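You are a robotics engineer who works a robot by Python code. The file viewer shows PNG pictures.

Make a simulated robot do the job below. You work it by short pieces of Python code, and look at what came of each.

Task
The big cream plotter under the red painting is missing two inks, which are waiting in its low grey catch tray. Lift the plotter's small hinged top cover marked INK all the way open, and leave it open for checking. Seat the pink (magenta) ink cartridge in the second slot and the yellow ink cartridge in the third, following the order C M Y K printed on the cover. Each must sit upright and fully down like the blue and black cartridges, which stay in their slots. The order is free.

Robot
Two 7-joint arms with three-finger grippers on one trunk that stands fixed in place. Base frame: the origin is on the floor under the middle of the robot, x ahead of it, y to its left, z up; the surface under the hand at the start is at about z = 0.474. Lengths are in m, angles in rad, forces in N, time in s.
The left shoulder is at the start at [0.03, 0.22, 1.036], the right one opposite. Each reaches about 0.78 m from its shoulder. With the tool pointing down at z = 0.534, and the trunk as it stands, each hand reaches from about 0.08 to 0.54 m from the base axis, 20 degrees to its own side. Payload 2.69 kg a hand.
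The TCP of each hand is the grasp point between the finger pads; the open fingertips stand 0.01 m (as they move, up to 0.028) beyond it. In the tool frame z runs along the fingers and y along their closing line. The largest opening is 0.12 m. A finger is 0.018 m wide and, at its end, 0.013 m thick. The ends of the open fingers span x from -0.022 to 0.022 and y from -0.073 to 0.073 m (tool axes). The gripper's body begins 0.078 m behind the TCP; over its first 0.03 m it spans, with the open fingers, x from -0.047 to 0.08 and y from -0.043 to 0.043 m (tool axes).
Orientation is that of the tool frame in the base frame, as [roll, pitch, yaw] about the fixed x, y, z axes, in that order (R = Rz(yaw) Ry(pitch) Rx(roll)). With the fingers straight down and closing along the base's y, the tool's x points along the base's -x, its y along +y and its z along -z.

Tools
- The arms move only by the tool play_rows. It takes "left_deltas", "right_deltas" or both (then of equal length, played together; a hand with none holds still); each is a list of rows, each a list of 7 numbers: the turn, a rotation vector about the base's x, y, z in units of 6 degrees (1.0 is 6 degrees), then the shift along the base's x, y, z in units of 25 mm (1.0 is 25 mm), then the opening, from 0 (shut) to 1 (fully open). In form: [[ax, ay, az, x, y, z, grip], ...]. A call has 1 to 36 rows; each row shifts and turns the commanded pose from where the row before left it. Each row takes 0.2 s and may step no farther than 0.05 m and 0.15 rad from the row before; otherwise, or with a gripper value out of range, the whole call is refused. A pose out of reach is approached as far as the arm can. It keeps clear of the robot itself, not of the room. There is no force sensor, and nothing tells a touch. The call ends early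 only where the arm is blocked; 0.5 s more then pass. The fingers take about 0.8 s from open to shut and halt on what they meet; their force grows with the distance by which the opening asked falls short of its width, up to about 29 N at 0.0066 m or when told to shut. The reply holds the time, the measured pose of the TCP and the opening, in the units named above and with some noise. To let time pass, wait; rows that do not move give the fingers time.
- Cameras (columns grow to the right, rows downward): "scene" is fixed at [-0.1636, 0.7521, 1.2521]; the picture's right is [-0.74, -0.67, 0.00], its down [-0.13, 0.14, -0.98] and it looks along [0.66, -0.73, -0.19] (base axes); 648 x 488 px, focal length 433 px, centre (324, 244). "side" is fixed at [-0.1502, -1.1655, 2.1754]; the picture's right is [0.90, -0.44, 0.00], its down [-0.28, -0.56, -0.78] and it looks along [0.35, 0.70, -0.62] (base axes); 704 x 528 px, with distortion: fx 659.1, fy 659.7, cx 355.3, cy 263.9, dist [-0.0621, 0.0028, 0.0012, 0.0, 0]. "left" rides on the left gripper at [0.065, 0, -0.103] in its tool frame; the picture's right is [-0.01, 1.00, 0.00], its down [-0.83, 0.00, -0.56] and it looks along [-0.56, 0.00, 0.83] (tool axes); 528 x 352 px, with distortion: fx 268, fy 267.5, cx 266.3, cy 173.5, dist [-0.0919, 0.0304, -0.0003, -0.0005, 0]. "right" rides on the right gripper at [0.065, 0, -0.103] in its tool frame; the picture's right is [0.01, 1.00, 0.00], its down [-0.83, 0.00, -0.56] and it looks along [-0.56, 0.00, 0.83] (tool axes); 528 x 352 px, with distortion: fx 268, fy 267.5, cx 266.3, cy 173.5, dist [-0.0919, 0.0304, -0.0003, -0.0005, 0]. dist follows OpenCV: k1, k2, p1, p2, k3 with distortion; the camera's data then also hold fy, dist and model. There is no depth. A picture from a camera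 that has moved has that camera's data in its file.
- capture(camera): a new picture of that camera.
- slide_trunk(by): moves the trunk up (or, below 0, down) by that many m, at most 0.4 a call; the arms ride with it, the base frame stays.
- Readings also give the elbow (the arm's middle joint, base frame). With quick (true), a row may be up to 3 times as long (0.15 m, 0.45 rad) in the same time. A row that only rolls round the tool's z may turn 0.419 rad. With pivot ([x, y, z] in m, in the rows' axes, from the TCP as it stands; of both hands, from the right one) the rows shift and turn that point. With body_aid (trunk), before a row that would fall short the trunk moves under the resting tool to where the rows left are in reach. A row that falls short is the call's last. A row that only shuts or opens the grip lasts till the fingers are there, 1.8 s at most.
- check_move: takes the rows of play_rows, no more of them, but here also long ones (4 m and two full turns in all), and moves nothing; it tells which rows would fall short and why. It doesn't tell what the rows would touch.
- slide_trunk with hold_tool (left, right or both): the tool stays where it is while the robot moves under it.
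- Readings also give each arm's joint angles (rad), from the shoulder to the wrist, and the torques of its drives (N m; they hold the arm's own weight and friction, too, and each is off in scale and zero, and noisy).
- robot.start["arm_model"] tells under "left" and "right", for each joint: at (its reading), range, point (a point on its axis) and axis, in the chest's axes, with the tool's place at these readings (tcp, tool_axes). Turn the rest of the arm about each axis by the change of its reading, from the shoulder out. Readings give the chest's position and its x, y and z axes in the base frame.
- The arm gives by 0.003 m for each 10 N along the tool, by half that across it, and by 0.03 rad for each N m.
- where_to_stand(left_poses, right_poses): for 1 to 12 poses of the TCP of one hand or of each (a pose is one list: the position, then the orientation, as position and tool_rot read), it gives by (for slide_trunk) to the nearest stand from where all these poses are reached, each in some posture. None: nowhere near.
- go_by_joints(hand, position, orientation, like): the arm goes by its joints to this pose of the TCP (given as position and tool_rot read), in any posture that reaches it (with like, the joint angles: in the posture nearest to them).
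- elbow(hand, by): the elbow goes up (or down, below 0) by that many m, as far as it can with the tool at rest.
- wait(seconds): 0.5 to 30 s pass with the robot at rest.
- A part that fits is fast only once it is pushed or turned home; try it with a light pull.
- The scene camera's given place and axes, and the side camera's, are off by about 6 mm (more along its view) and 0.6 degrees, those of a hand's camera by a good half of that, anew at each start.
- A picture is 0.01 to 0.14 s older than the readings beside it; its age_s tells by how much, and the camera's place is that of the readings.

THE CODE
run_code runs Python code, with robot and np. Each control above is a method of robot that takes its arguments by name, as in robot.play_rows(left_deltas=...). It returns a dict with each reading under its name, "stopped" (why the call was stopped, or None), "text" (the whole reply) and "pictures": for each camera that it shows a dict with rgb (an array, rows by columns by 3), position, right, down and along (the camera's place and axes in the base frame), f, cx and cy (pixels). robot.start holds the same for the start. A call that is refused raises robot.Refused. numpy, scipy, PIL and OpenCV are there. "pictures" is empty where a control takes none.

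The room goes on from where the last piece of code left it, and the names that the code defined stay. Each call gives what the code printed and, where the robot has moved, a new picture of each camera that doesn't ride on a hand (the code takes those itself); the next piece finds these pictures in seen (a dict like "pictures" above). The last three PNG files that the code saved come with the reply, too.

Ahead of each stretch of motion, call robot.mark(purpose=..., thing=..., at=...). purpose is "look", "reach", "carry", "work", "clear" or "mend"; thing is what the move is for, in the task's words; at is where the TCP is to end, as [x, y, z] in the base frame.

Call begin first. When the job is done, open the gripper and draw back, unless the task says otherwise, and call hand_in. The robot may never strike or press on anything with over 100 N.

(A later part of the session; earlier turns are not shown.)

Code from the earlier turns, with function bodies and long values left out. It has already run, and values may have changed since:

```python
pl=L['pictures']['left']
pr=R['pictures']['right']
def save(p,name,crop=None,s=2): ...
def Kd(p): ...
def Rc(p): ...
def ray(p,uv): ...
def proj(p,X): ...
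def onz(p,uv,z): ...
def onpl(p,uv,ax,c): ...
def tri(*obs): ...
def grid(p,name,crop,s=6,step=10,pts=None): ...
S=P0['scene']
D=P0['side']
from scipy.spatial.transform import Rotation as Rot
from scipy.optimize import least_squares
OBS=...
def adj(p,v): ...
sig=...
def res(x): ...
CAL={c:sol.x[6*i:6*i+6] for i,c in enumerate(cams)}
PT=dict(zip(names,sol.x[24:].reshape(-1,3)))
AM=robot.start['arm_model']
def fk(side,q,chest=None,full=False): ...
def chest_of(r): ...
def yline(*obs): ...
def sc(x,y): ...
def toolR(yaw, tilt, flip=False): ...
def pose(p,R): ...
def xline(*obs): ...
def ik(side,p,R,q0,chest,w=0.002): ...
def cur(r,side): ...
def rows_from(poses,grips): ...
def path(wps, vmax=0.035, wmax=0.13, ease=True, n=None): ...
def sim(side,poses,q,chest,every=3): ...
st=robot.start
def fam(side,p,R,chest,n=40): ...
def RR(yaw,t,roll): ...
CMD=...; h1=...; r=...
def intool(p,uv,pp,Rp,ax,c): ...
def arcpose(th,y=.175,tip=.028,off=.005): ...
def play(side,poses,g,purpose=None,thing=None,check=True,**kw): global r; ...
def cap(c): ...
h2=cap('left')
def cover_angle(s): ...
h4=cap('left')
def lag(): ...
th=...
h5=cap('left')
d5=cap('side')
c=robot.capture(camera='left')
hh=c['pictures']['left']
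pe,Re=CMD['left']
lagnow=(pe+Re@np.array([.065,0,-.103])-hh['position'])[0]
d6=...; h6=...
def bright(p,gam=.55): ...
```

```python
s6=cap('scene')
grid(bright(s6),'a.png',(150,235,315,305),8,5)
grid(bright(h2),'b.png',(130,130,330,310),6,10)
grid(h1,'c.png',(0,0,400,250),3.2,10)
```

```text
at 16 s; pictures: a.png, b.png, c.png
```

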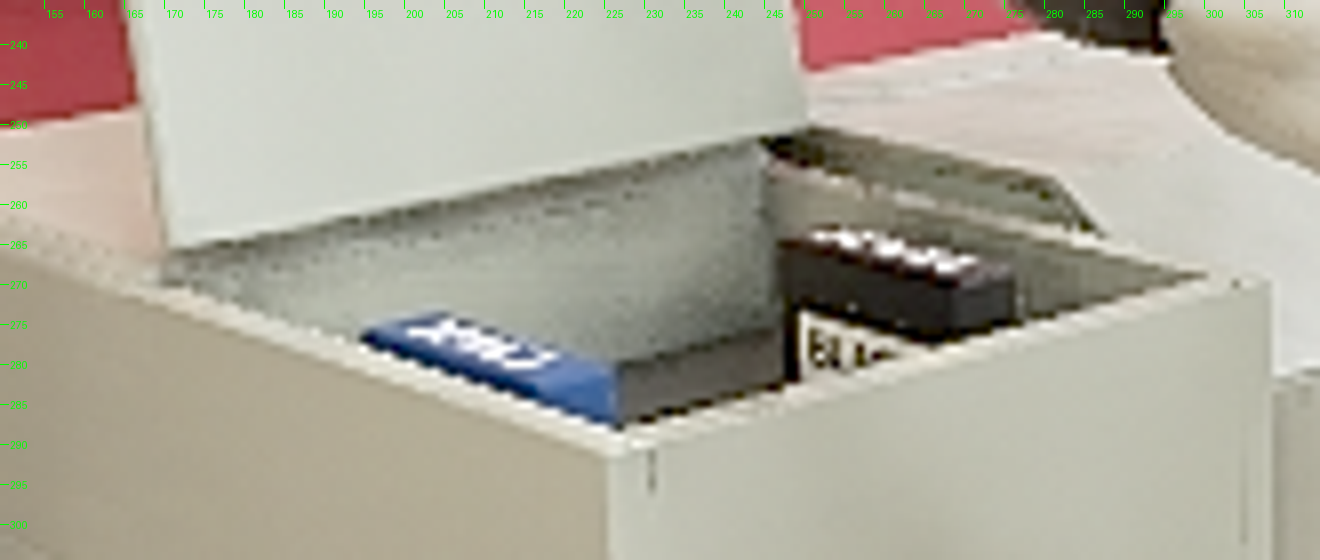

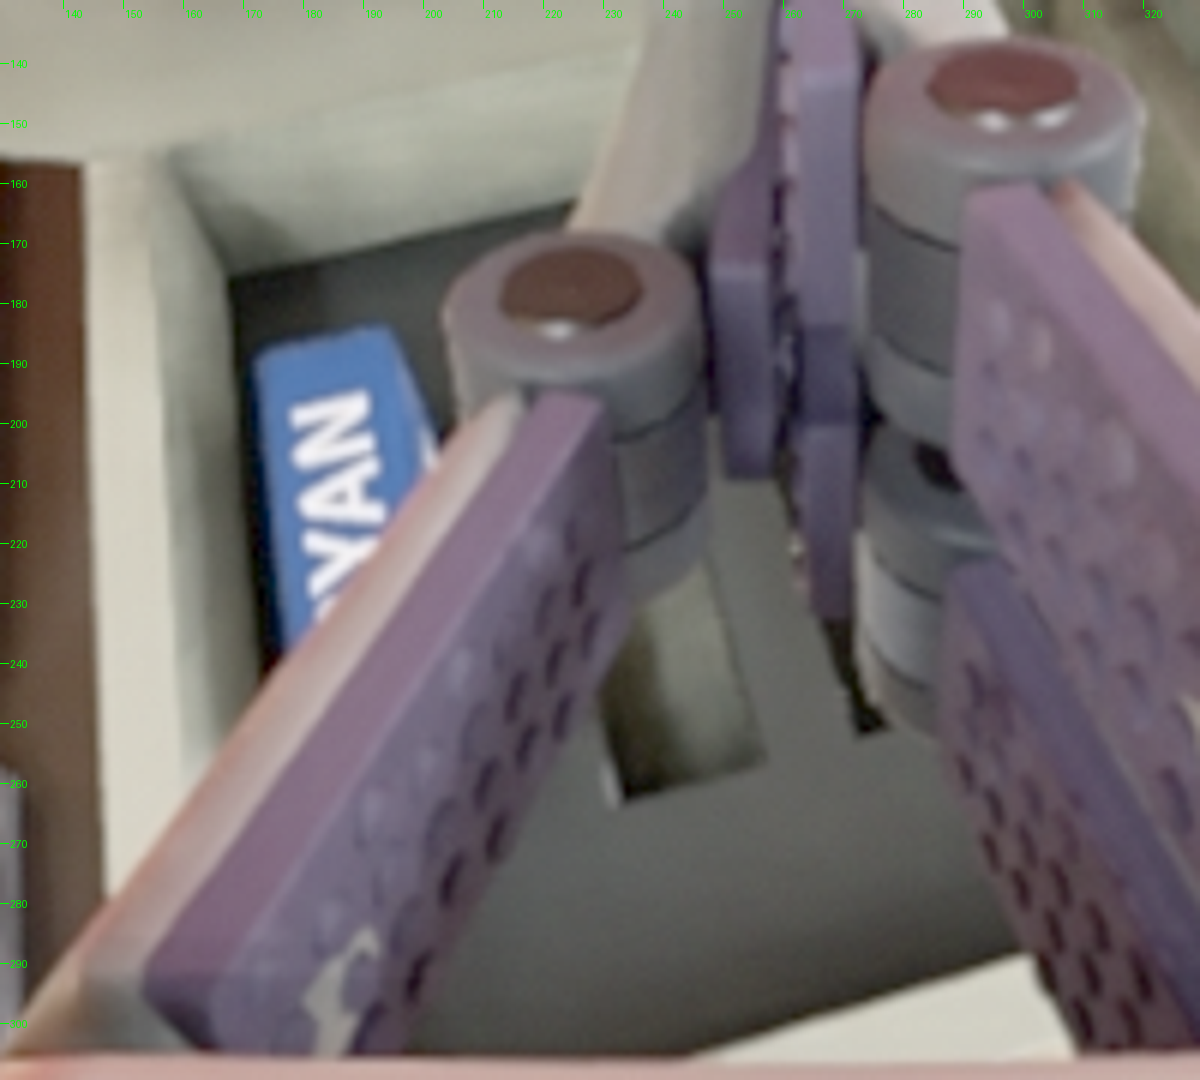

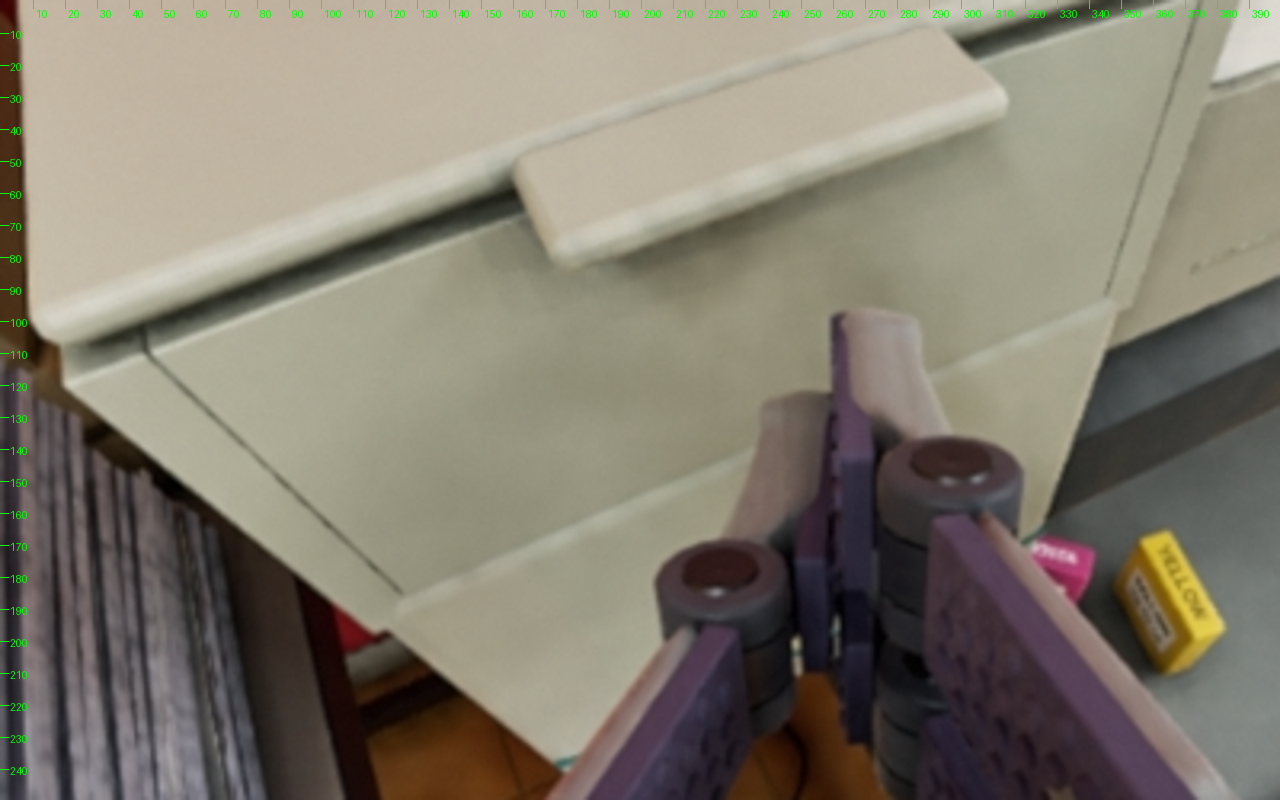

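```python
PICS={'S':(S,'S'),'D':(D,'D'),'L':(pl,'L'),'R':(pr,'R'),'h1':(h1,'L'),'h2':(h2,'L'),'h6':(h6,'L')}
O2={k:dict(v) for k,v in OBS.items()}
for k in('hR','FR','bbL','bbR'): O2.pop(k)
O2['tabL']['h1']=(175,77.5);O2['tabR']['h1']=(312.5,29);O2['FL']['h1']=(14,100)
O2['Y3']['h1']=(365,165.5);O2['Y4']['h1']=(356,168);O2['Y1']['h1']=(382,195);O2['Y2']['h1']=(372.5,200);O2['Yb']['h1']=(365,210)
O2['M1']['h1']=(342,171.5)
O2.update({
'seamLtop':dict(h1=(45.5,109.5),L=(311,216),h6=(146.5,281.5),S=(231,290)),
'seamLlow':dict(h1=(125.5,185.5),L=(304,177),),
'seamRlow':dict(h1=(345,92.5),L=(172,177.5),S=(305,306)),
'boxFL':dict(h1=(19.5,120),L=(321.5,214.5),S=(225.5,291),D=(330.5,240)),
'innerFL':dict(h6=(147,266),S=(226.5,288.3),D=(336.3,240.7)),
'innerFR':dict(h6=(380,263.5),S=(300,268.5)),
'floorBL':dict(h6=(181.3,88.5),h2=(167.5,175.7),D=(394,236.7)),
'cyFL':dict(h6=(179,114),h2=(172,188),S=(194.3,276)),
'cyFR':dict(h6=(202.5,113.8),h2=(194.3,183.7),S=(204.5,273.3)),
'cyNR':dict(h6=(198.7,196.5),S=(226.5,280.5)),
'bkFL':dict(h6=(322.3,112.3),S=(247,264.7),D=(404,258.5)),
'bkNL':dict(h6=(327.5,195),S=(268,270)),
'bkNR':dict(h6=(352.5,194.5),S=(276.3,268)),
's2NL':dict(h6=(228,207.3),h2=(231.3,263.7)),
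's2NR':dict(h6=(255.3,207),h2=(257.5,256.5)),
's2FL':dict(h6=(229.7,129),D=(388.3,252)),
's2FR':dict(h6=(255.3,128.7),D=(392.7,257)),
's3NL':dict(h6=(272,206.8),h2=(272.3,252.5)),
})
TOOLPTS={'L':[((258,173),0,.009,1,-.0003),((261.5,141),0,.022,1,.0003),((258.5,99),0,.022,1,.0003)]}
def toolcam(p,pp,Rp):
    q=dict(p);q['position']=Rp.T@(np.array(p['position'])-pp)
    for k in('right','down','along'): q[k]=Rp.T@np.array(p[k])
    return q
TC={'L':toolcam(pl,*cur(st,'left')),'R':toolcam(pr,*cur(st,'right'))}
for k in TC: print(TC[k]['position'],TC[k]['right'],TC[k]['down']); TC[k]['position']=np.array([.065,0,-.103])
sig['L']=sig['R']=[.003,.003,.004]+[.005]*3
def BA(PICS,O2,show=True):
    global CAL,PT,PDEV
    names=list(O2); ck=['S','D','L','R']; hp=[k for k in PICS if PICS[k][1] in'LR']
    X0=np.array([tri(*[(adj(PICS[c][0],CAL[PICS[c][1]]),uv) for c,uv in O2[n].items()])[0] for n in names])
    n0=24+6*len(hp)
    bypic={k:[(i,O2[n][k]) for i,n in enumerate(names) if k in O2[n]] for k in PICS}
    def res(x):
        cal={c:x[6*i:6*i+6] for i,c in enumerate(ck)}; dv={k:x[24+6*i:30+6*i] for i,k in enumerate(hp)}
        X=x[n0:].reshape(-1,3); r=[]
        for c in ck: r+=list(cal[c]/sig[c])
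        for k in hp: r+=list(dv[k]/([.0004]*3+[.0015]*3))
        for k,(p,c) in PICS.items():
            if not bypic[k]: continue
            q=adj(p,cal[c]+dv.get(k,0)); idx=[i for i,_ in bypic[k]]; uv=np.array([u for _,u in bypic[k]])
            dist=np.linalg.norm(X[idx]-q['position'],axis=1); sg=np.hypot(.6,.0006*q['f']/dist)
            r+=list(((proj(q,X[idx])-uv)/sg[:,None]).ravel())
        for c,l in TOOLPTS.items():
            q=adj(TC[c],cal[c])
            for uv,a,v,b,w in l: r.append((onpl(q,uv,a,v)[b]-w)/.0004)
        return np.array(r)
    sol=least_squares(res,np.r_[np.concatenate([CAL[c] for c in ck]),np.zeros(6*len(hp)),X0.ravel()],loss='soft_l1',x_scale=.001,max_nfev=40)
    CAL={c:sol.x[6*i:6*i+6] for i,c in enumerate(ck)}; PT=dict(zip(names,sol.x[n0:].reshape(-1,3)))
    PDEV={k:sol.x[24+6*i:30+6*i] for i,k in enumerate(hp)}
    for c in CAL: print(c,CAL[c].round(4))
    if show:
      for n in PT: print(n,PT[n].round(4),{k:np.round(proj(adj(PICS[k][0],CAL[PICS[k][1]]+PDEV.get(k,0)),PT[n])[0]-uv,1).tolist() for k,uv in O2[n].items()})
BA(PICS,O2)
save(bright(h6,.7),'a.png',(165,180,360,220),7)
save(h1,'b.png',(315,155,395,220),12)
```

```text
[ 0.06509797  0.00080679 -0.1046005 ] [-5.99263926e-03  9.99988004e-01  7.35355564e-06] [-0.83019073 -0.00498281 -0.55749714]
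[ 0.06419101 -0.00086359 -0.10269254] [ 0.00498723  0.99999207 -0.00240762] [-0.83206364  0.00279385 -0.55460806]
S [ 0.0013  0.0024 -0.0096  0.0034 -0.0025  0.0012]
D [ 0.0012 -0.0008 -0.0133 -0.002  -0.0053 -0.0026]
L [ 0.0026  0.0003  0.0007  0.007  -0.0001 -0.0065]
R [ 0.0001  0.0014  0.0021  0.0033  0.0013 -0.001 ]
FL [0.5053 0.2885 1.0113] {'S': [0.0, 0.0], 'L': [-0.9, 1.3], 'D': [0.1, -0.1], 'h1': [-0.2, 0.9]}
tabL [0.4808 0.216  1.0112] {'S': [0.4, 0.3], 'L': [-0.4, 0.2], 'h1': [-0.6, 0.2]}
tabR [0.4801 0.1402 1.0125] {'S': [0.1, 0.5], 'L': [0.2, -0.1], 'h1': [0.2, -0.4]}
hL [0.7163 0.2899 1.0123] {'S': [-0.0, -0.0], 'D': [-0.0, 0.1]}
bL [0.9299 0.2867 1.0117] {'S': [-0.2, -0.3], 'D': [-0.1, 0.5]}
bR [0.9364 0.0705 1.0112] {'S': [0.3, 0.4], 'D': [0.1, -0.5]}
K [0.6188 0.1149 1.0151] {'S': [0.4, -0.2], 'D': [0.2, 0.3], 'L': [0.4, 0.0]}
M [0.6208 0.164  1.0139] {'S': [-0.2, 0.2], 'D': [-0.4, 0.2], 'L': [-0.2, 0.3]}
C [0.6199 0.1918 1.0144] {'S': [0.0, 0.2], 'D': [-0.2, 0.1], 'L': [-0.0, 0.3]}
Y1 [ 0.4638 -0.1088  0.5548] {'S': [-0.0, -0.1], 'L': [0.2, 0.2], 'R': [0.8, 0.1], 'D': [0.8, 0.5], 'h1': [0.4, 0.4]}
Y2 [ 0.4665 -0.085   0.5516] {'S': [0.3, 1.4], 'L': [0.0, 0.1], 'R': [0.1, 0.4], 'D': [-0.1, -0.2], 'h1': [0.3, -0.4]}
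Y3 [ 0.5455 -0.1221  0.5548] {'S': [-0.0, -0.3], 'L': [0.4, -0.5], 'R': [0.3, -0.1], 'D': [0.0, 0.5], 'h1': [-0.0, -0.6]}
Y4 [ 0.5492 -0.0991  0.5525] {'S': [-0.2, 0.3], 'L': [-0.3, -0.1], 'R': [-0.6, 0.1], 'D': [-0.2, -0.7], 'h1': [-0.1, 0.2]}
Yb [ 0.4666 -0.0862  0.4804] {'S': [0.2, -0.8], 'L': [-0.0, -0.2], 'R': [-0.5, 0.0], 'h1': [-1.6, 0.6]}
M1 [ 0.5565 -0.0637  0.554 ] {'S': [0.1, -0.1], 'L': [0.3, 0.1], 'R': [-0.1, 0.0], 'h1': [0.0, 0.1]}
M2 [ 0.541  -0.0458  0.5534] {'S': [-0.5, 0.0], 'L': [-0.4, 0.2], 'R': [0.1, -0.5]}
M3 [ 0.6176 -0.0077  0.5534] {'S': [0.7, -0.1], 'L': [1.5, 0.5], 'R': [-0.2, -0.2]}
M4 [0.6005 0.0115 0.5543] {'S': [0.0, 0.0], 'R': [0.0, 0.0]}
Mb [ 0.5405 -0.0466  0.4786] {'S': [-0.2, 0.1], 'L': [-0.3, -0.3], 'R': [0.1, 0.2]}
tray [0.3231 0.075  0.4876] {'L': [-0.1, 0.4], 'R': [0.0, 0.0], 'D': [-0.8, 0.2]}
seamLtop [0.5011 0.2792 1.0044] {'h1': [-0.2, -0.0], 'L': [-0.2, -1.9], 'h6': [-0.1, -0.4], 'S': [0.0, -0.6]}
seamLlow [0.5062 0.2817 0.9119] {'h1': [-0.2, -0.4], 'L': [0.0, -0.8]}
seamRlow [0.502  0.0753 0.9173] {'h1': [0.2, -0.5], 'L': [0.2, -0.4], 'S': [-0.2, 0.2]}
boxFL [0.5016 0.2922 1.0036] {'h1': [-0.2, -0.2], 'L': [-0.7, -0.6], 'S': [-0.2, 0.2], 'D': [-0.0, -0.4]}
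innerFL [0.5139 0.2798 1.004 ] {'h6': [-0.1, -0.3], 'S': [0.3, 0.0], 'D': [-0.4, -0.0]}
innerFR [0.5143 0.0776 1.0058] {'h6': [-0.0, -0.0], 'S': [0.0, -0.0]}
floorBL [0.7167 0.2786 0.9539] {'h6': [0.1, 0.1], 'h2': [-0.1, -0.0], 'D': [0.2, -0.1]}
cyFL [0.6598 0.2626 0.9989] {'h6': [-0.2, 0.1], 'h2': [0.5, 0.0], 'S': [-0.4, -0.1]}
cyFR [0.6583 0.2375 1.0003] {'h6': [0.5, 0.5], 'h2': [-0.4, -0.3], 'S': [-0.3, -0.1]}
cyNR [0.5755 0.2375 0.9993] {'h6': [0.2, 0.2], 'S': [-0.3, -0.1]}
bkFL [0.6592 0.118  0.9985] {'h6': [0.1, 0.5], 'S': [-0.5, -0.1], 'D': [0.5, -0.1]}
bkNL [0.576  0.1189 0.9995] {'h6': [-0.3, -0.2], 'S': [0.6, -0.0]}
bkNR [0.5759 0.0953 0.9997] {'h6': [0.0, 0.0], 'S': [-0.0, 0.0]}
s2NL [0.5706 0.217  0.9542] {'h6': [-0.0, -0.0], 'h2': [0.0, 0.0]}
s2NR [0.5704 0.1869 0.9553] {'h6': [0.4, 0.1], 'h2': [-0.4, -0.1]}
s2FL [0.6621 0.2174 0.9531] {'h6': [-0.0, 0.1], 'D': [0.1, -0.1]}
s2FR [0.6611 0.1874 0.9551] {'h6': [-0.0, 0.1], 'D': [0.2, -0.1]}
s3NL [0.5707 0.1691 0.9536] {'h6': [0.2, 0.1], 'h2': [-0.2, -0.0]}
at 16 s; pictures: a.png, b.png
```

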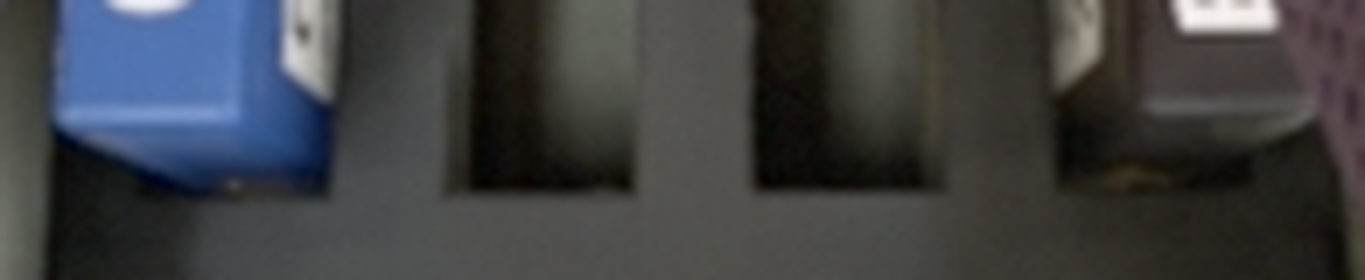

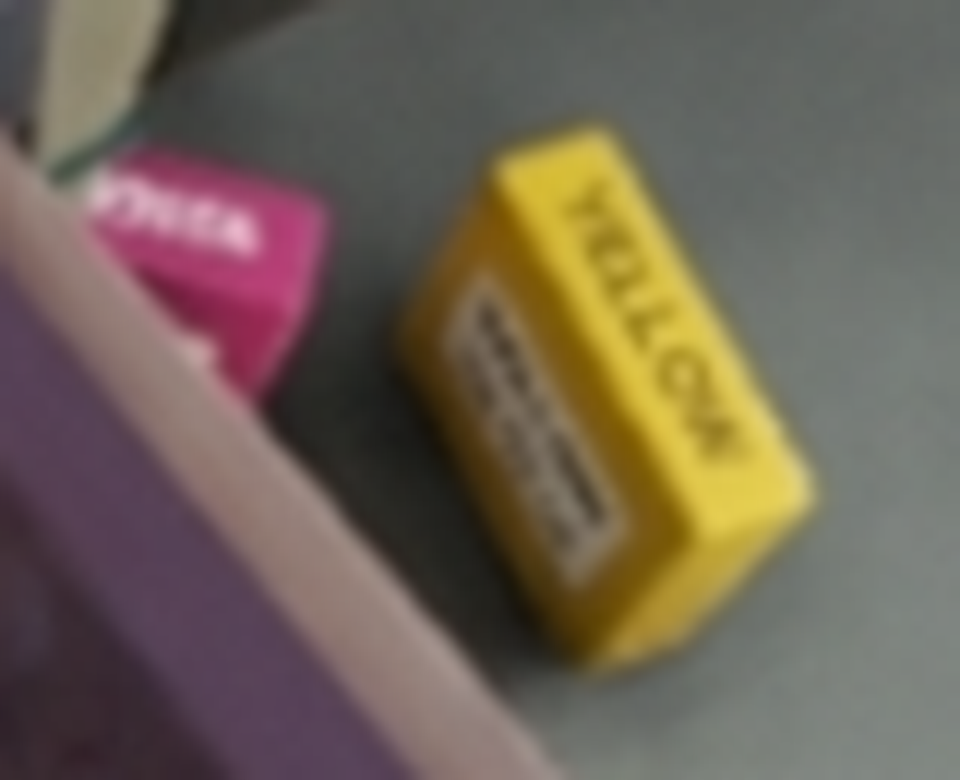

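```python
CMD['right']=cur(st,'right')
def Rz(d): return Rot.from_euler('z',d,degrees=True).as_matrix()
def Rx(d): return Rot.from_euler('x',d,degrees=True).as_matrix()
def Ry(d): return Rot.from_euler('y',d,degrees=True).as_matrix()
GL=(np.array([-.025,0,-.002]),toolR(0,40,True))
GR=(np.array([.036,0,-.028]),toolR(180,55,True))
def comp(C,G): return C[0]+C[1]@G[0],C[1]@G[1]
def frame(ks):
    P=np.array([PT[k] for k in ks]); c=P.mean(0); d=P[:2].mean(0)-P[2:].mean(0); return c,np.degrees(np.arctan2(d[1],d[0])),np.linalg.norm(d)
fy=frame(['Y1','Y2','Y3','Y4']); fm=frame(['M1','M2','M3','M4']); print(fy,fm)
CY=(np.r_[fy[0][:2],.551],Rz(fy[1])); CM=(np.r_[fm[0][:2],.551],Rz(fm[1]))
ch=chest_of(r)
for nm,C in(('Y',CY),('M',CM)):
    print(nm,comp(C,GR)[0]); fam('right',*comp(C,GR),ch,24)
for psi in(-90,-65):
  for phi in(0,-35):
    C=(np.array([.35,0.0,.93]),Ry(phi)@Rz(psi))
    print('HO',psi,phi,'left'); fam('left',*comp(C,GL),ch,14)
    print('   right'); fam('right',*comp(C,GR),ch,14)
```

```text
(array([ 0.50623629, -0.10376347,  0.55341814]), np.float64(170.56874769470764), np.float64(0.08329792113367712)) (array([ 0.57890214, -0.02642147,  0.55378703]), np.float64(-136.79333013344205), np.float64(0.08274198063362843))
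Y [ 0.47072291 -0.09786436  0.523     ]
    [ 0.97  0.28  1.46  1.25  2.81 -1.17 -1.19] elb [ 0.21 -0.27  0.8 ] marg 0.05
    [ 1.46 -0.06  0.49  1.25 -2.86 -1.19 -0.5 ] elb [ 0.29 -0.19  0.89] marg 0.0
    [ 0.65  0.22  2.02  1.25 -0.63  1.01  1.61] elb [ 0.14 -0.26  0.76] marg 0.55
    [ 0.99  0.27  1.43  1.25 -0.32  1.17  1.97] elb [ 0.21 -0.27  0.81] marg 0.68
    [ 1.45 -0.04  0.53  1.25  0.26  1.19  2.61] elb [ 0.29 -0.2   0.89] marg 0.36
    [ 1.54 -0.38  0.01  1.25  0.6   1.03  3.  ] elb [ 0.28 -0.11  0.92] marg 0.0
M [ 0.55266214 -0.05106822  0.523     ]
    [ 1.01  0.22  1.88  0.67 -0.75 -0.2   1.55] elb [ 0.23 -0.26  0.82] marg 0.62
    [ 0.97 -0.38 -2.01  0.67 -2.86 -0.84  1.24] elb [ 0.21 -0.14  0.82] marg 0.0
    [ 1.17  0.23  1.37  0.67  0.63 -0.19  0.62] elb [ 0.25 -0.26  0.84] marg 0.63
    [ 1.34 -0.31 -0.76  0.67  2.66 -0.8   0.72] elb [ 0.26 -0.15  0.87] marg 0.09
    [ 0.85  0.12  2.46  0.67  1.58  0.38 -1.32] elb [ 0.2  -0.24  0.79] marg 0.11
    [ 0.83 -0.27 -2.56  0.67  0.63  0.76 -1.67] elb [ 0.2  -0.16  0.8 ] marg 0.0
    [ 0.94  0.2   2.09  0.67  2.01  0.26 -1.41] elb [ 0.22 -0.25  0.81] marg 0.47
    [ 1.41  0.01  0.31  0.67 -1.21  0.53 -2.81] elb [ 0.28 -0.22  0.88] marg 0.19
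HO -90 0 left
    [ 1.86  0.81  1.83  2.1  -1.27 -1.12  2.85] elb [0.25 0.41 1.04] marg 0.15
    [ 2.37  0.8   1.24  2.1  -0.96 -0.78  2.65] elb [0.23 0.41 1.13] marg 0.35
    [ 2.83  0.52  0.64  2.1  -0.14 -0.51  1.95] elb [0.2  0.35 1.23] marg 0.13
    [ 1.62  0.74  2.13  2.1   1.76  1.31 -0.24] elb [0.26 0.4  0.99] marg 0.41
    [ 2.    0.83  1.67  2.1   1.94  1.02 -0.33] elb [0.25 0.41 1.06] marg 0.41
   right
    [ 1.31  0.88  2.24  2.15 -1.34 -1.07  2.65] elb [ 0.21 -0.43  0.94] marg 0.32
    [ 2.38  0.9   0.95  2.15 -0.56 -0.48  2.07] elb [ 0.22 -0.44  1.11] marg 0.36
    [ 2.67  0.68  0.56  2.15  0.27 -0.43  1.33] elb [ 0.22 -0.39  1.18] marg 0.29
    [ 2.84 -0.4  -0.25  2.15  1.53 -1.43  0.43] elb [ 0.21 -0.11  1.24] marg 0.0
    [ 2.88 -0.11 -0.05  2.15  1.37 -1.12  0.47] elb [ 0.21 -0.19  1.26] marg 0.09
    [ 1.39  0.92  2.14  2.15  1.84  1.   -0.51] elb [ 0.21 -0.44  0.95] marg 0.36
HO -90 -35 left
    [-0.23  2.57 -2.52  2.51 -2.77 -0.3  -2.1 ] elb [0.18 0.36 1.24] marg 0.0
    [ 1.31  0.72  2.35  2.51  1.1   1.38 -0.27] elb [0.24 0.4  0.92] marg 0.01
    [ 1.76  0.9   1.87  2.51  1.12  1.04 -0.09] elb [0.23 0.43 1.02] marg 0.01
    [2.29 0.91 1.3  2.51 1.07 0.73 0.12] elb [0.22 0.43 1.11] marg 0.01
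    [2.9  0.59 0.63 2.51 0.42 0.3  0.99] elb [0.19 0.37 1.23] marg 0.01
   right
    [ 1.09  0.92  2.39  2.38 -1.84 -0.89  2.47] elb [ 0.18 -0.44  0.91] marg 0.13
    [-1.15  2.06 -1.78  2.38 -1.88 -0.38  2.72] elb [ 0.19 -0.47  1.04] marg 0.0
    [ 2.52  0.92  0.74  2.38 -2.85 -0.1  -2.46] elb [ 0.2  -0.44  1.13] marg 0.01
    [ 1.76  1.09  1.61  2.38  1.3   0.49 -0.5 ] elb [ 0.19 -0.47  1.01] marg 0.13
    [2.54 0.9  0.72 2.38 0.13 0.09 0.84] elb [ 0.2  -0.44  1.13] marg 0.13
    [ 2.9  -0.22 -0.09  2.38 -1.25  1.22  2.74] elb [ 0.21 -0.16  1.26] marg 0.07
HO -65 0 left
    [-0.48  2.41 -2.14  2.37 -1.49 -0.54 -2.66] elb [0.21 0.4  1.19] marg 0.14
    [2.97 0.5  0.65 2.37 2.02 0.19 0.22] elb [0.18 0.34 1.26] marg 0.0
   right
    [ 2.14  0.72  1.2   1.72 -0.42 -1.03  1.68] elb [ 0.26 -0.39  1.08] marg 0.79
    [ 2.64 -0.4  -0.31  1.72  1.25 -1.64  0.45] elb [ 0.25 -0.12  1.2 ] marg 0.0
    [ 2.61  0.31  0.4   1.72  0.47 -1.05  0.95] elb [ 0.26 -0.3   1.2 ] marg 0.35
    [ 2.66 -0.35 -0.25  1.72  1.2  -1.58  0.47] elb [ 0.25 -0.13  1.21] marg 0.06
    [ 2.67  0.14  0.22  1.72  0.7  -1.15  0.78] elb [ 0.26 -0.26  1.22] marg 0.3
    [ 2.21  0.69  1.09  1.72  2.81  1.   -1.54] elb [ 0.26 -0.39  1.1 ] marg 0.05
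    [ 2.55  0.43  0.55  1.72 -2.86  0.99 -2.03] elb [ 0.26 -0.33  1.18] marg 0.0
    [ 2.64 -0.4  -0.31  1.72 -1.9   1.64 -2.69] elb [ 0.25 -0.12  1.2 ] marg 0.0
HO -65 -35 left
   right
    [ 1.53  0.82  2.11  2.06 -1.37 -1.13  2.01] elb [ 0.24 -0.42  0.97] marg 0.45
    [ 2.66  0.67  0.7   2.06 -0.21 -0.45  1.14] elb [ 0.22 -0.39  1.19] marg 0.31
    [ 2.94  0.03  0.11  2.06  1.15 -0.84  0.01] elb [ 0.2  -0.23  1.27] marg 0.03
    [ 1.35  0.72  2.35  2.06  1.66  1.31 -1.11] elb [ 0.24 -0.4   0.93] marg 0.21
    [ 1.71  0.87  1.89  2.06  1.86  1.   -1.17] elb [ 0.24 -0.43  1.01] marg 0.45
    [ 2.91  0.2   0.23  2.06 -2.18  0.68 -3.  ] elb [ 0.2  -0.27  1.26] marg 0.0
at 16 s; pictures: none, as the robot has not moved
```

```python
import itertools,time
def ikm(side,p,R,q0,chest):
    rg=np.array(AM[side]['range']);q0=np.clip(q0,rg[:,0]+1e-3,rg[:,1]-1e-3)
    def f(q):
        a,b=fk(side,q,chest); m=np.minimum(q-rg[:,0],rg[:,1]-q)
        return np.r_[(a-p)*5,Rot.from_matrix(b@R.T).as_rotvec(),.002*(q-q0),.02*np.maximum(0,.5-m)]
    s=least_squares(f,q0,bounds=(rg[:,0],rg[:,1]),max_nfev=25); q=s.x
    return q,np.linalg.norm(s.fun[:6]),np.min(np.minimum(q-rg[:,0],rg[:,1]-q))
qL=np.array(r['left_joint angles']); qR=np.array([2.2,.7,1.2,1.7,-.4,-1.,1.7]); out=[]
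t0=time.time()
for x,y,z,psi,phi in itertools.product((.38,),(-.05,.05),(.9,1.0),(-40,-55,-70),(-20,0,20)):
    C=(np.array([x,y,z]),Rz(psi)@Rx(phi))
    a=ikm('left',*comp(C,GL),qL,ch); b=ikm('right',*comp(C,GR),qR,ch)
    if a[1]<.004 and b[1]<.004: out.append((min(a[2],b[2]),(x,y,z,psi,phi),a[0].round(2),b[0].round(2)))
out.sort(key=lambda o:-o[0])
for o in out[:14]: print(round(o[0],2),*o[1:])
print(time.time()-t0)
```

```text
0.36 (0.38, -0.05, 0.9, -55, -20) [ 2.14  0.68  1.37  2.16 -1.54 -0.67 -2.46] [ 2.14  0.42  0.89  1.16 -0.15 -1.58  1.5 ]
0.35 (0.38, -0.05, 1.0, -55, 0) [ 2.41  0.58  1.53  2.16 -1.52 -0.99 -2.39] [ 2.21  0.63  1.25  1.33 -0.33 -1.5   1.55]
0.3 (0.38, -0.05, 1.0, -40, 20) [ 2.47  0.29  1.58  2.21 -1.79 -1.43 -1.96] [ 2.22  0.52  1.17  1.2  -0.22 -1.55  1.05]
0.29 (0.38, -0.05, 1.0, -55, -20) [ 2.17  0.67  1.69  2.06 -1.3  -0.96 -2.52] [ 2.33  0.42  0.91  1.14 -0.06 -1.72  1.63]
0.28 (0.38, -0.05, 1.0, -70, 20) [ 2.46  0.58  1.48  2.23 -1.68 -0.96 -2.66] [ 2.26  0.94  1.27  1.78 -0.46 -0.98  1.54]
0.27 (0.38, 0.05, 1.0, -55, -20) [ 1.84  0.93  2.1   2.13 -1.24 -1.24 -2.73] [ 2.23  0.22  1.08  1.04 -0.08 -1.61  1.78]
0.25 (0.38, -0.05, 0.9, -70, 0) [ 2.17  0.64  1.39  2.17 -1.64 -0.77 -2.75] [ 2.1   0.82  1.15  1.64 -0.42 -1.07  1.58]
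0.25 (0.38, -0.05, 1.0, -55, 20) [ 2.47  0.45  1.53  2.26 -1.78 -1.19 -2.26] [ 2.18  0.76  1.33  1.5  -0.38 -1.27  1.32]
0.24 (0.38, -0.05, 1.0, -40, 0) [ 2.47  0.47  1.54  2.21 -1.65 -1.12 -1.96] [ 2.3   0.33  0.91  1.01 -0.07 -1.77  1.19]
0.24 (0.38, 0.05, 1.0, -55, 0) [ 2.08  0.92  1.91  2.28 -1.47 -1.23 -2.66] [ 2.18  0.39  1.29  1.27 -0.3  -1.35  1.64]
0.23 (0.38, -0.05, 0.9, -55, 0) [ 2.22  0.57  1.37  2.28 -1.93 -0.89 -2.19] [ 2.03  0.63  1.19  1.35 -0.4  -1.37  1.4 ]
0.19 (0.38, 0.05, 0.9, -55, -20) [ 1.64  1.01  1.94  2.23 -1.44 -1.02 -2.81] [ 2.    0.25  1.17  1.05 -0.29 -1.51  1.72]
0.19 (0.38, -0.05, 0.9, -40, 20) [ 2.39  0.19  1.29  2.32 -2.09 -1.32 -1.69] [ 1.95  0.55  1.3   1.21 -0.42 -1.46  0.99]
0.19 (0.38, -0.05, 0.9, -40, 0) [ 2.31  0.42  1.32  2.33 -2.05 -1.04 -1.72] [ 2.13  0.33  0.88  1.04 -0.15 -1.62  1.06]
3.1032791137695312
at 16 s; pictures: none, as the robot has not moved
```

```python
def back(G,d): return G[0]-d*G[1][:,2],G[1]
gy=comp(CY,GR); preY=back(gy,.075); print(preY[0])
pR,RR0=CMD['right']
HO=(np.array([.375,-.05,.99]),Rz(-57))
for sgn in(1,-1):
    def ww(s):
        p=pR+(preY[0]-pR)*np.array([s**1.5,s,s]); p[0]+=.035*np.sin(np.pi*s)
        return (p,RR(-9.43*s,55*s**1.2,sgn*180*s),1-.5*s)
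    wps=[(pR,RR0,1)]+[ww(s) for s in np.linspace(0,1,13)[1:]]
    ps,g=path(wps,vmax=.04,wmax=.145); rows=rows_from(ps,g); print(len(rows),robot.check_move(right_deltas=rows)['text'])
    sim('right',ps,r['right_joint angles'],ch,4)
    if sgn==1: A1=(ps,g)
    else: A2=(ps,g)
```

```text
[ 0.41011695 -0.08779714  0.56601823]
25 right hand would fall short: row 16, 17, 18, 19, 20, 21, 22, 23, 24, 25 (row 16: joint 5, 7 at its end (1 is at the shoulder); short by 0.004 m and 0.017 rad; another posture of the arm reaches the last pose; with body_aid the robot looks for a place from which the rows are in reach)
0 [ 0.345 -0.221  1.137] [ 2.97  0.67  1.14  1.5  -0.78 -1.93  0.79] 0.0 elb [ 0.16 -0.38  1.24]
4 [ 0.364 -0.201  1.051] [ 2.96  0.72  1.    1.81 -0.87 -1.57  1.38] 0.0 elb [ 0.16 -0.39  1.23]
8 [ 0.386 -0.178  0.956] [ 2.92  0.66  0.82  2.08 -1.1  -1.16  2.13] 0.0 elb [ 0.17 -0.38  1.23]
12 [ 0.402 -0.156  0.861] [ 2.97  0.17  0.38  2.22 -1.3  -0.44  3.  ] 0.031 elb [ 0.19 -0.26  1.28]
16 [ 0.41  -0.134  0.766] [ 2.73 -0.4   0.19  2.27  0.31  0.44  2.29] 0.0 elb [ 0.23 -0.1   1.21]
20 [ 0.412 -0.112  0.671] [ 2.24 -0.39  0.24  2.09  0.56  0.96  2.59] 0.0 elb [ 0.29 -0.11  1.1 ]
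24 [ 0.41  -0.09   0.577] [ 1.73 -0.34  0.22  1.69  0.55  1.3   2.97] 0.0 elb [ 0.3  -0.12  0.96]
25 [ 0.41  -0.088  0.566] [ 1.67 -0.34  0.22  1.62  0.54  1.33  3.  ] 0.0 elb [ 0.29 -0.12  0.95]
23 every row is in reach
0 [ 0.345 -0.221  1.137] [ 2.97  0.67  1.14  1.5  -0.78 -1.93  0.79] 0.0 elb [ 0.16 -0.38  1.24]
4 [ 0.367 -0.199  1.042] [ 2.81  0.77  1.19  1.84 -0.98 -1.64  0.48] 0.0 elb [ 0.18 -0.41  1.21]
8 [ 0.389 -0.174  0.937] [ 2.62  0.79  1.14  2.13 -1.34 -1.35  0.19] 0.0 elb [ 0.21 -0.41  1.17]
12 [ 0.405 -0.15   0.833] [ 2.41  0.66  0.98  2.28 -1.89 -1.17  0.07] 0.0 elb [ 0.25 -0.38  1.14]
16 [ 0.412 -0.126  0.73 ] [ 2.14  0.39  0.78  2.22 -2.46 -1.22  0.03] 0.0 elb [ 0.31 -0.31  1.08]
20 [ 0.411 -0.102  0.628] [ 1.84  0.03  0.54  1.93 -2.71 -1.37 -0.12] 0.0 elb [ 0.32 -0.21  1.  ]
23 [ 0.41  -0.088  0.566] [ 1.62 -0.17  0.39  1.62 -2.73 -1.41 -0.31] 0.0 elb [ 0.3  -0.16  0.93]
at 16 s; pictures: scene, side
```

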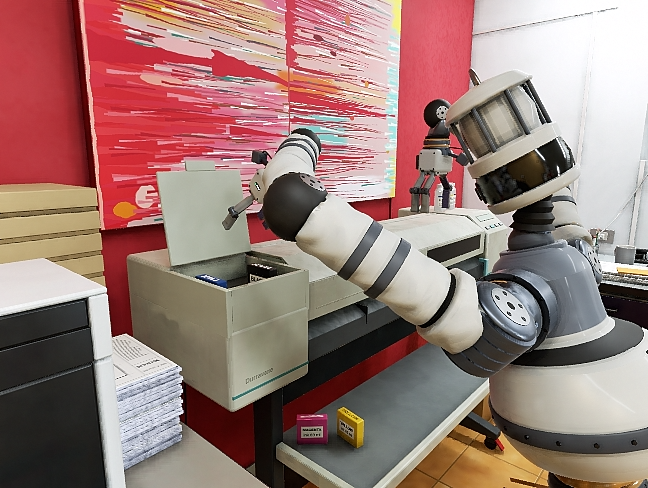

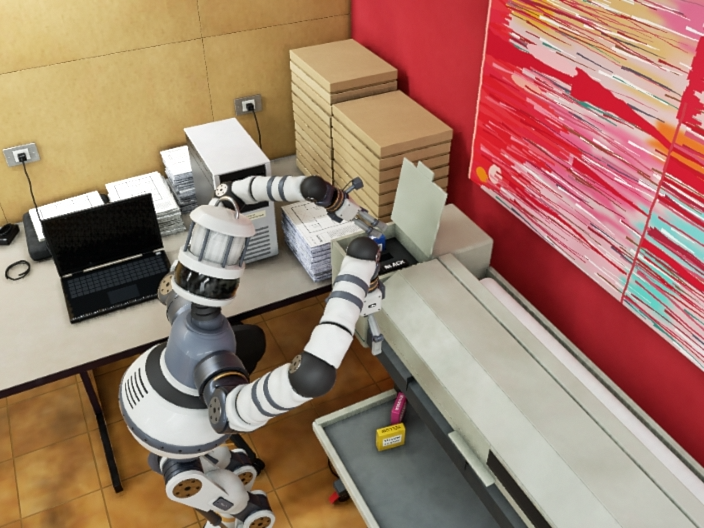

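```python
def up(G,dz,dx=0): return G[0]+np.array([dx,0,dz]),G[1]
gm=comp(CM,GR); hoR=comp(HO,GR); hoL=comp(HO,GL); print(hoR[0],hoL[0])
def carry_wps(g,yaw0):
    return [g,up(g,.02,-.004),(np.array([.41,-.095,.62]),toolR(yaw0*.8+8,52,True)),(np.array([.385,-.10,.76]),toolR(yaw0*.4+50,50,True)),(np.array([.385,-.09,.88]),toolR(100,53,True)),hoR]
ps=A2[0]
chain=ps[::4]+[ps[-1]]+carry_wps(gy,-9.4)+[back(hoR,.06),(np.array([.40,-.15,.82]),toolR(85,55,True)),(np.array([.42,-.13,.66]),toolR(55,55,True)),back(gm,.075)]+carry_wps(gm,43)
rows=rows_from(chain,[.5]*len(chain)); print(len(rows),robot.check_move(right_deltas=rows)['text'])
for dy in(-4,4):
    chain2=ps[::4]+[ps[-1],(gy[0]+[.01,0,-.005],Rz(dy)@gy[1])]
    print(robot.check_move(right_deltas=rows_from(chain2,[.5]*20))['text'])
pp,_=path([(*w,0) for w in chain],vmax=.04)
sim('right',pp,r['right_joint angles'],ch,4);
```

```text
[ 0.39460701 -0.08019214  0.962     ] [ 0.36138402 -0.02903324  0.988     ]
22 right hand would fall short: row 10, 11, 12, 13, 14, 15, 16, 17, 18, 19, 20, 21, 22 (row 10: joint 2, 5 at its end (1 is at the shoulder); short by 0.119 m and 0.681 rad; another posture of the arm reaches the last pose; with body_aid the robot looks for a place from which the rows are in reach)
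every row is in reach
every row is in reach
0 [ 0.345 -0.221  1.137] [ 2.97  0.67  1.14  1.5  -0.78 -1.93  0.79] 0.0 elb [ 0.16 -0.38  1.24]
4 [ 0.365 -0.201  1.051] [ 2.83  0.77  1.18  1.81 -0.95 -1.67  0.51] 0.0 elb [ 0.18 -0.4   1.21]
8 [ 0.386 -0.178  0.956] [ 2.66  0.79  1.15  2.08 -1.27 -1.4   0.24] 0.0 elb [ 0.2  -0.41  1.18]
12 [ 0.402 -0.156  0.861] [ 2.47  0.7   1.03  2.25 -1.73 -1.2   0.1 ] 0.0 elb [ 0.24 -0.39  1.15]
16 [ 0.41  -0.135  0.767] [ 2.24  0.49  0.85  2.26 -2.26 -1.19  0.06] 0.0 elb [ 0.29 -0.34  1.11]
20 [ 0.412 -0.113  0.675] [ 1.99  0.18  0.65  2.09 -2.62 -1.31 -0.02] 0.0 elb [ 0.32 -0.26  1.04]
24 [ 0.41  -0.09   0.583] [ 1.69 -0.13  0.43  1.71 -2.72 -1.41 -0.24] 0.0 elb [ 0.31 -0.17  0.95]
28 [ 0.449 -0.097  0.571] [ 1.69 -0.13  0.35  1.59 -2.78 -1.26 -0.34] 0.0 elb [ 0.31 -0.17  0.95]
32 [ 0.395 -0.097  0.681] [ 2.17 -0.4   0.19  2.21 -2.86 -1.27 -0.07] 0.136 elb [ 0.3  -0.1   1.08]
36 [ 0.385 -0.1    0.765] [ 0.76  0.99  2.3   2.34 -2.4  -0.88 -2.82] 0.0 elb [ 0.13 -0.45  0.88]
40 [ 0.385 -0.096  0.828] [ 2.63  0.6   0.25  2.11 -2.24  0.41 -2.49] 0.0 elb [ 0.23 -0.38  1.18]
44 [ 0.386 -0.087  0.905] [ 2.69  0.33  0.2   1.73 -2.58  1.1  -2.26] 0.0 elb [ 0.24 -0.31  1.21]
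48 [ 0.421 -0.125  0.995] [ 2.64  0.3   0.23  1.23 -2.69  1.64 -2.14] 0.0 elb [ 0.26 -0.3   1.21]
52 [ 0.402 -0.149  0.861] [ 2.66  0.52  0.08  1.8  -2.53  0.94 -2.35] 0.0 elb [ 0.23 -0.36  1.19]
56 [ 0.411 -0.138  0.704] [ 1.97  0.95  0.68  1.92 -2.1   0.18 -2.94] 0.0 elb [ 0.22 -0.45  1.03]
60 [ 0.491 -0.102  0.581] [ 1.02  0.69  1.71  1.4  -2.53 -0.12 -2.79] 0.0 elb [ 0.19 -0.38  0.85]
64 [ 0.519 -0.059  0.568] [ 1.05  0.5   1.71  1.23 -2.64 -0.16 -2.66] 0.0 elb [ 0.22 -0.34  0.84]
68 [ 0.401 -0.097  0.647] [ 0.82  0.92  1.92  1.98 -2.7  -0.47 -2.7 ] 0.0 elb [ 0.14 -0.44  0.87]
72 [ 0.385 -0.099  0.793] [ 2.51  0.65  0.3   2.1  -2.12  0.31 -2.66] 0.0 elb [ 0.24 -0.39  1.15]
76 [ 0.386 -0.088  0.898] [ 2.7   0.32  0.16  1.77 -2.52  1.06 -2.3 ] 0.0 elb [ 0.24 -0.31  1.22]
79 [ 0.395 -0.08   0.962] [ 2.66  0.22  0.24  1.41 -2.64  1.49 -2.23] 0.0 elb [ 0.26 -0.28  1.21]
at 16 s; pictures: scene, side
```

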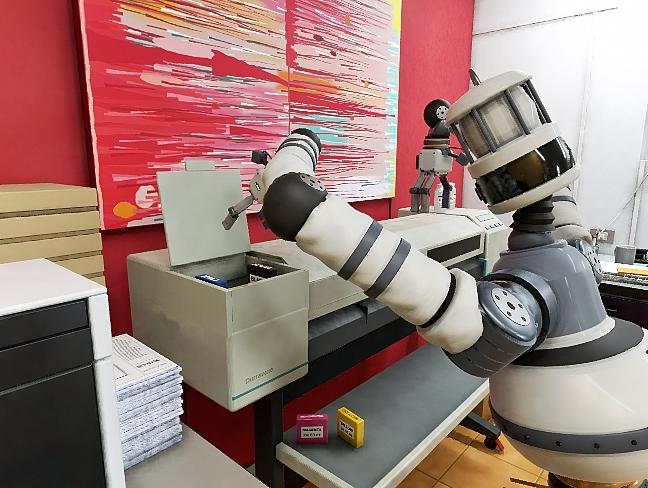

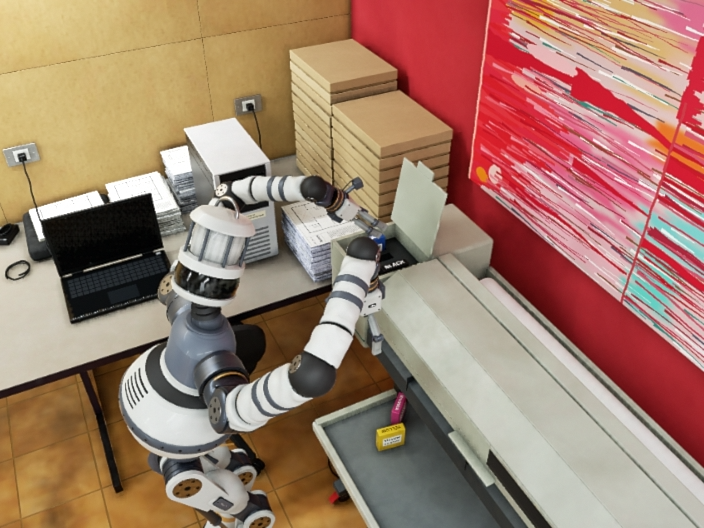

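```python
GR=(np.array([.036,0,-.026]),toolR(180,50,True))
gy=comp(CY,GR);gm=comp(CM,GR);hoR=comp(HO,GR);preY=back(gy,.075)
def descent(bul=.035,yb=0):
    def ww(s):
        p=pR+(preY[0]-pR)*np.array([s**1.5,s,s]); p[0]+=bul*np.sin(np.pi*s);p[1]+=yb*np.sin(np.pi*s)
        return (p,RR(-9.43*s,50*s**1.2,-180*s),1-.5*s)
    return path([(pR,RR0,1)]+[ww(s) for s in np.linspace(0,1,13)[1:]],vmax=.04,wmax=.145)
ps,g=descent()
def carryY(a):
    t1,t2,y1,y2=a
    return [gy,up(gy,.02,-.004),(np.array([.42,-.11,.64]),toolR(-5,t1+8,True)),(np.array([.395,-.12,.75]),toolR(y1,t1,True)),(np.array([.39,-.11,.86]),toolR(y2,t2,True)),hoR]
toM=[back(hoR,.05),(np.array([.42,-.16,.86]),toolR(90,42,True)),(np.array([.42,-.145,.68]),toolR(55,42,True)),back(gm,.075)]
carryM=[gm,up(gm,.015),(np.array([.44,-.11,.60]),toolR(48,45,True)),(np.array([.40,-.11,.74]),toolR(70,38,True)),(np.array([.39,-.10,.86]),toolR(100,42,True)),hoR]
for a in[(35,30,10,60),(25,25,10,60),(25,30,25,80),(15,25,25,80),(30,35,30,85)]:
    chain=ps[::4]+[ps[-1]]+carryY(a)+toM+carryM
    print(a,robot.check_move(right_deltas=rows_from(chain,[.5]*40))['text'])
```

```text
(35, 30, 10, 60) every row is in reach
(25, 25, 10, 60) every row is in reach
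(25, 30, 25, 80) every row is in reach
(15, 25, 25, 80) every row is in reach
(30, 35, 30, 85) every row is in reach
at 16 s; pictures: scene, side
```

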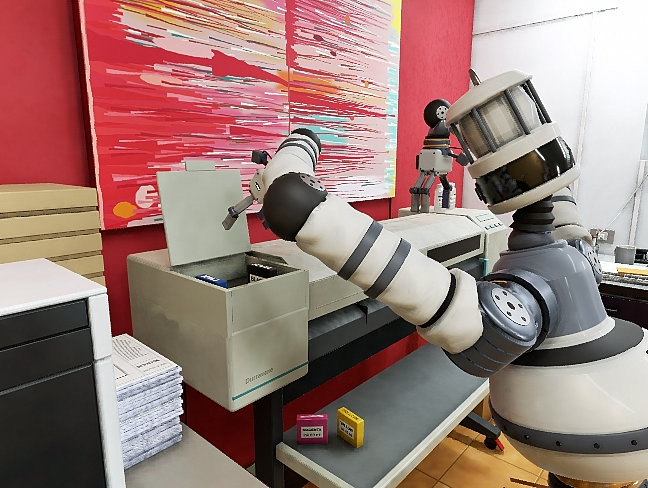

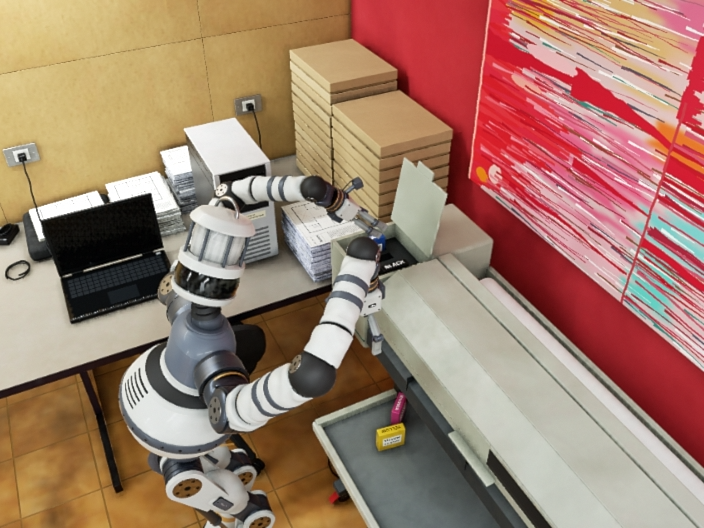

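```python
play('right',ps,g,'reach','yellow ink cartridge')
g1=cap('right'); rg1=r; save(g1,'a.png')
```

```text
stopped None pos [ 0.4141 -0.0894  0.5732] err [ 0.0001 -0.001  -0.    ] rot err [-0.003 -0.003 -0.002] w 0.0639 
 q [1.658, -0.103, 0.449, 1.662, -2.717, -1.323, -0.382] tq [11.1, -0.83, 2.31, -1.13, -0.37, -1.0, 0.05] elb [0.3074, -0.1756, 0.9509]
at 22 s; pictures: scene, side, a.png
```

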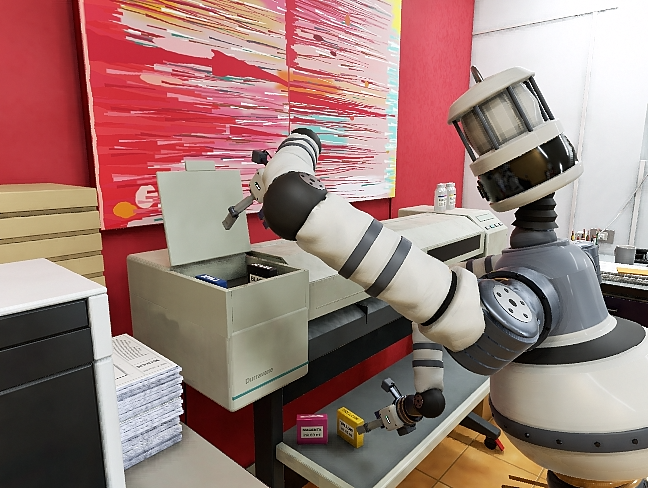

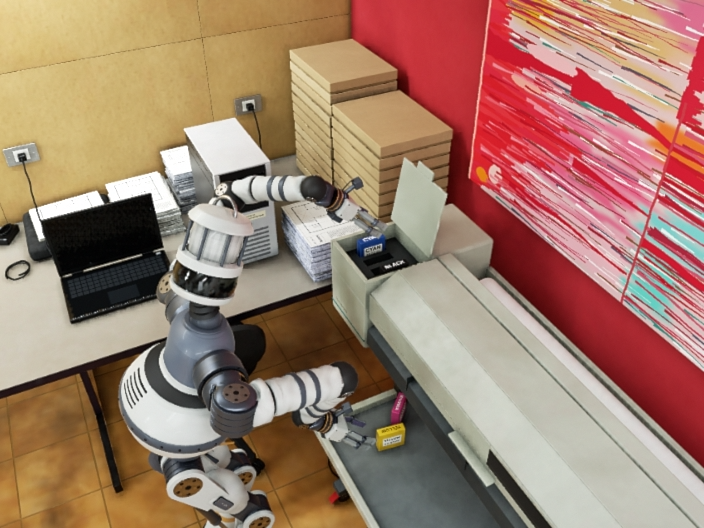

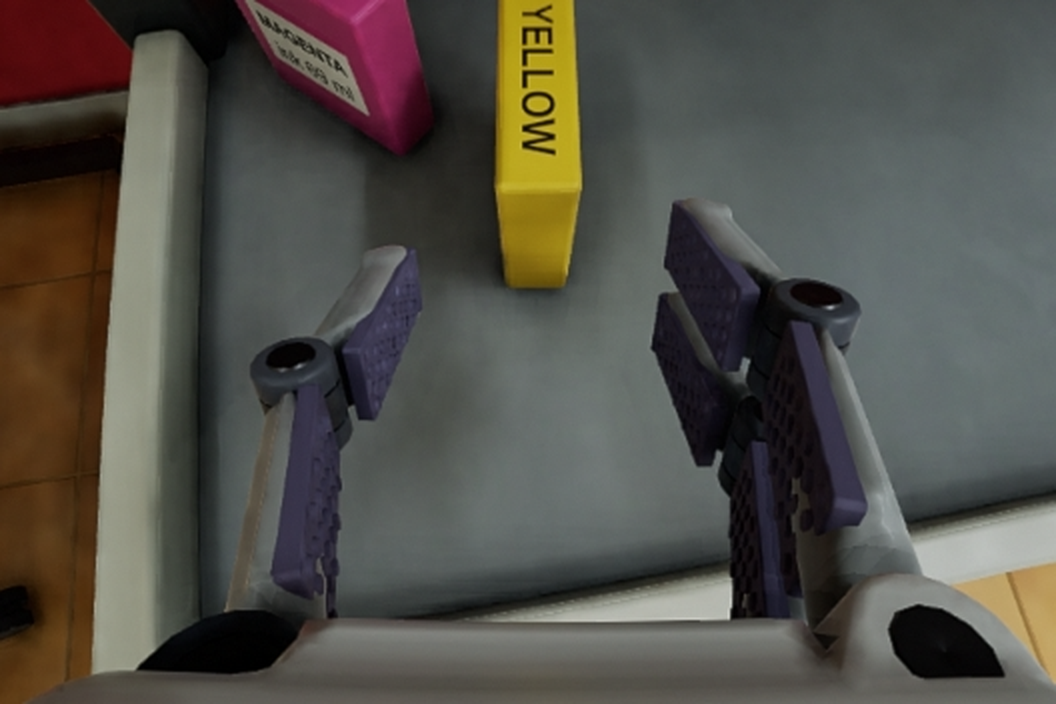

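```python
grid(bright(g1,.7),'a.png',(110,0,380,220),4.5,10)
d7=cap('side'); grid(bright(d7),'b.png',(325,220,425,295),11,5)
grid(bright(g1,.7),'c.png',(235,75,305,155),12,5)
```

```text
at 22 s; pictures: a.png, b.png, c.png
```

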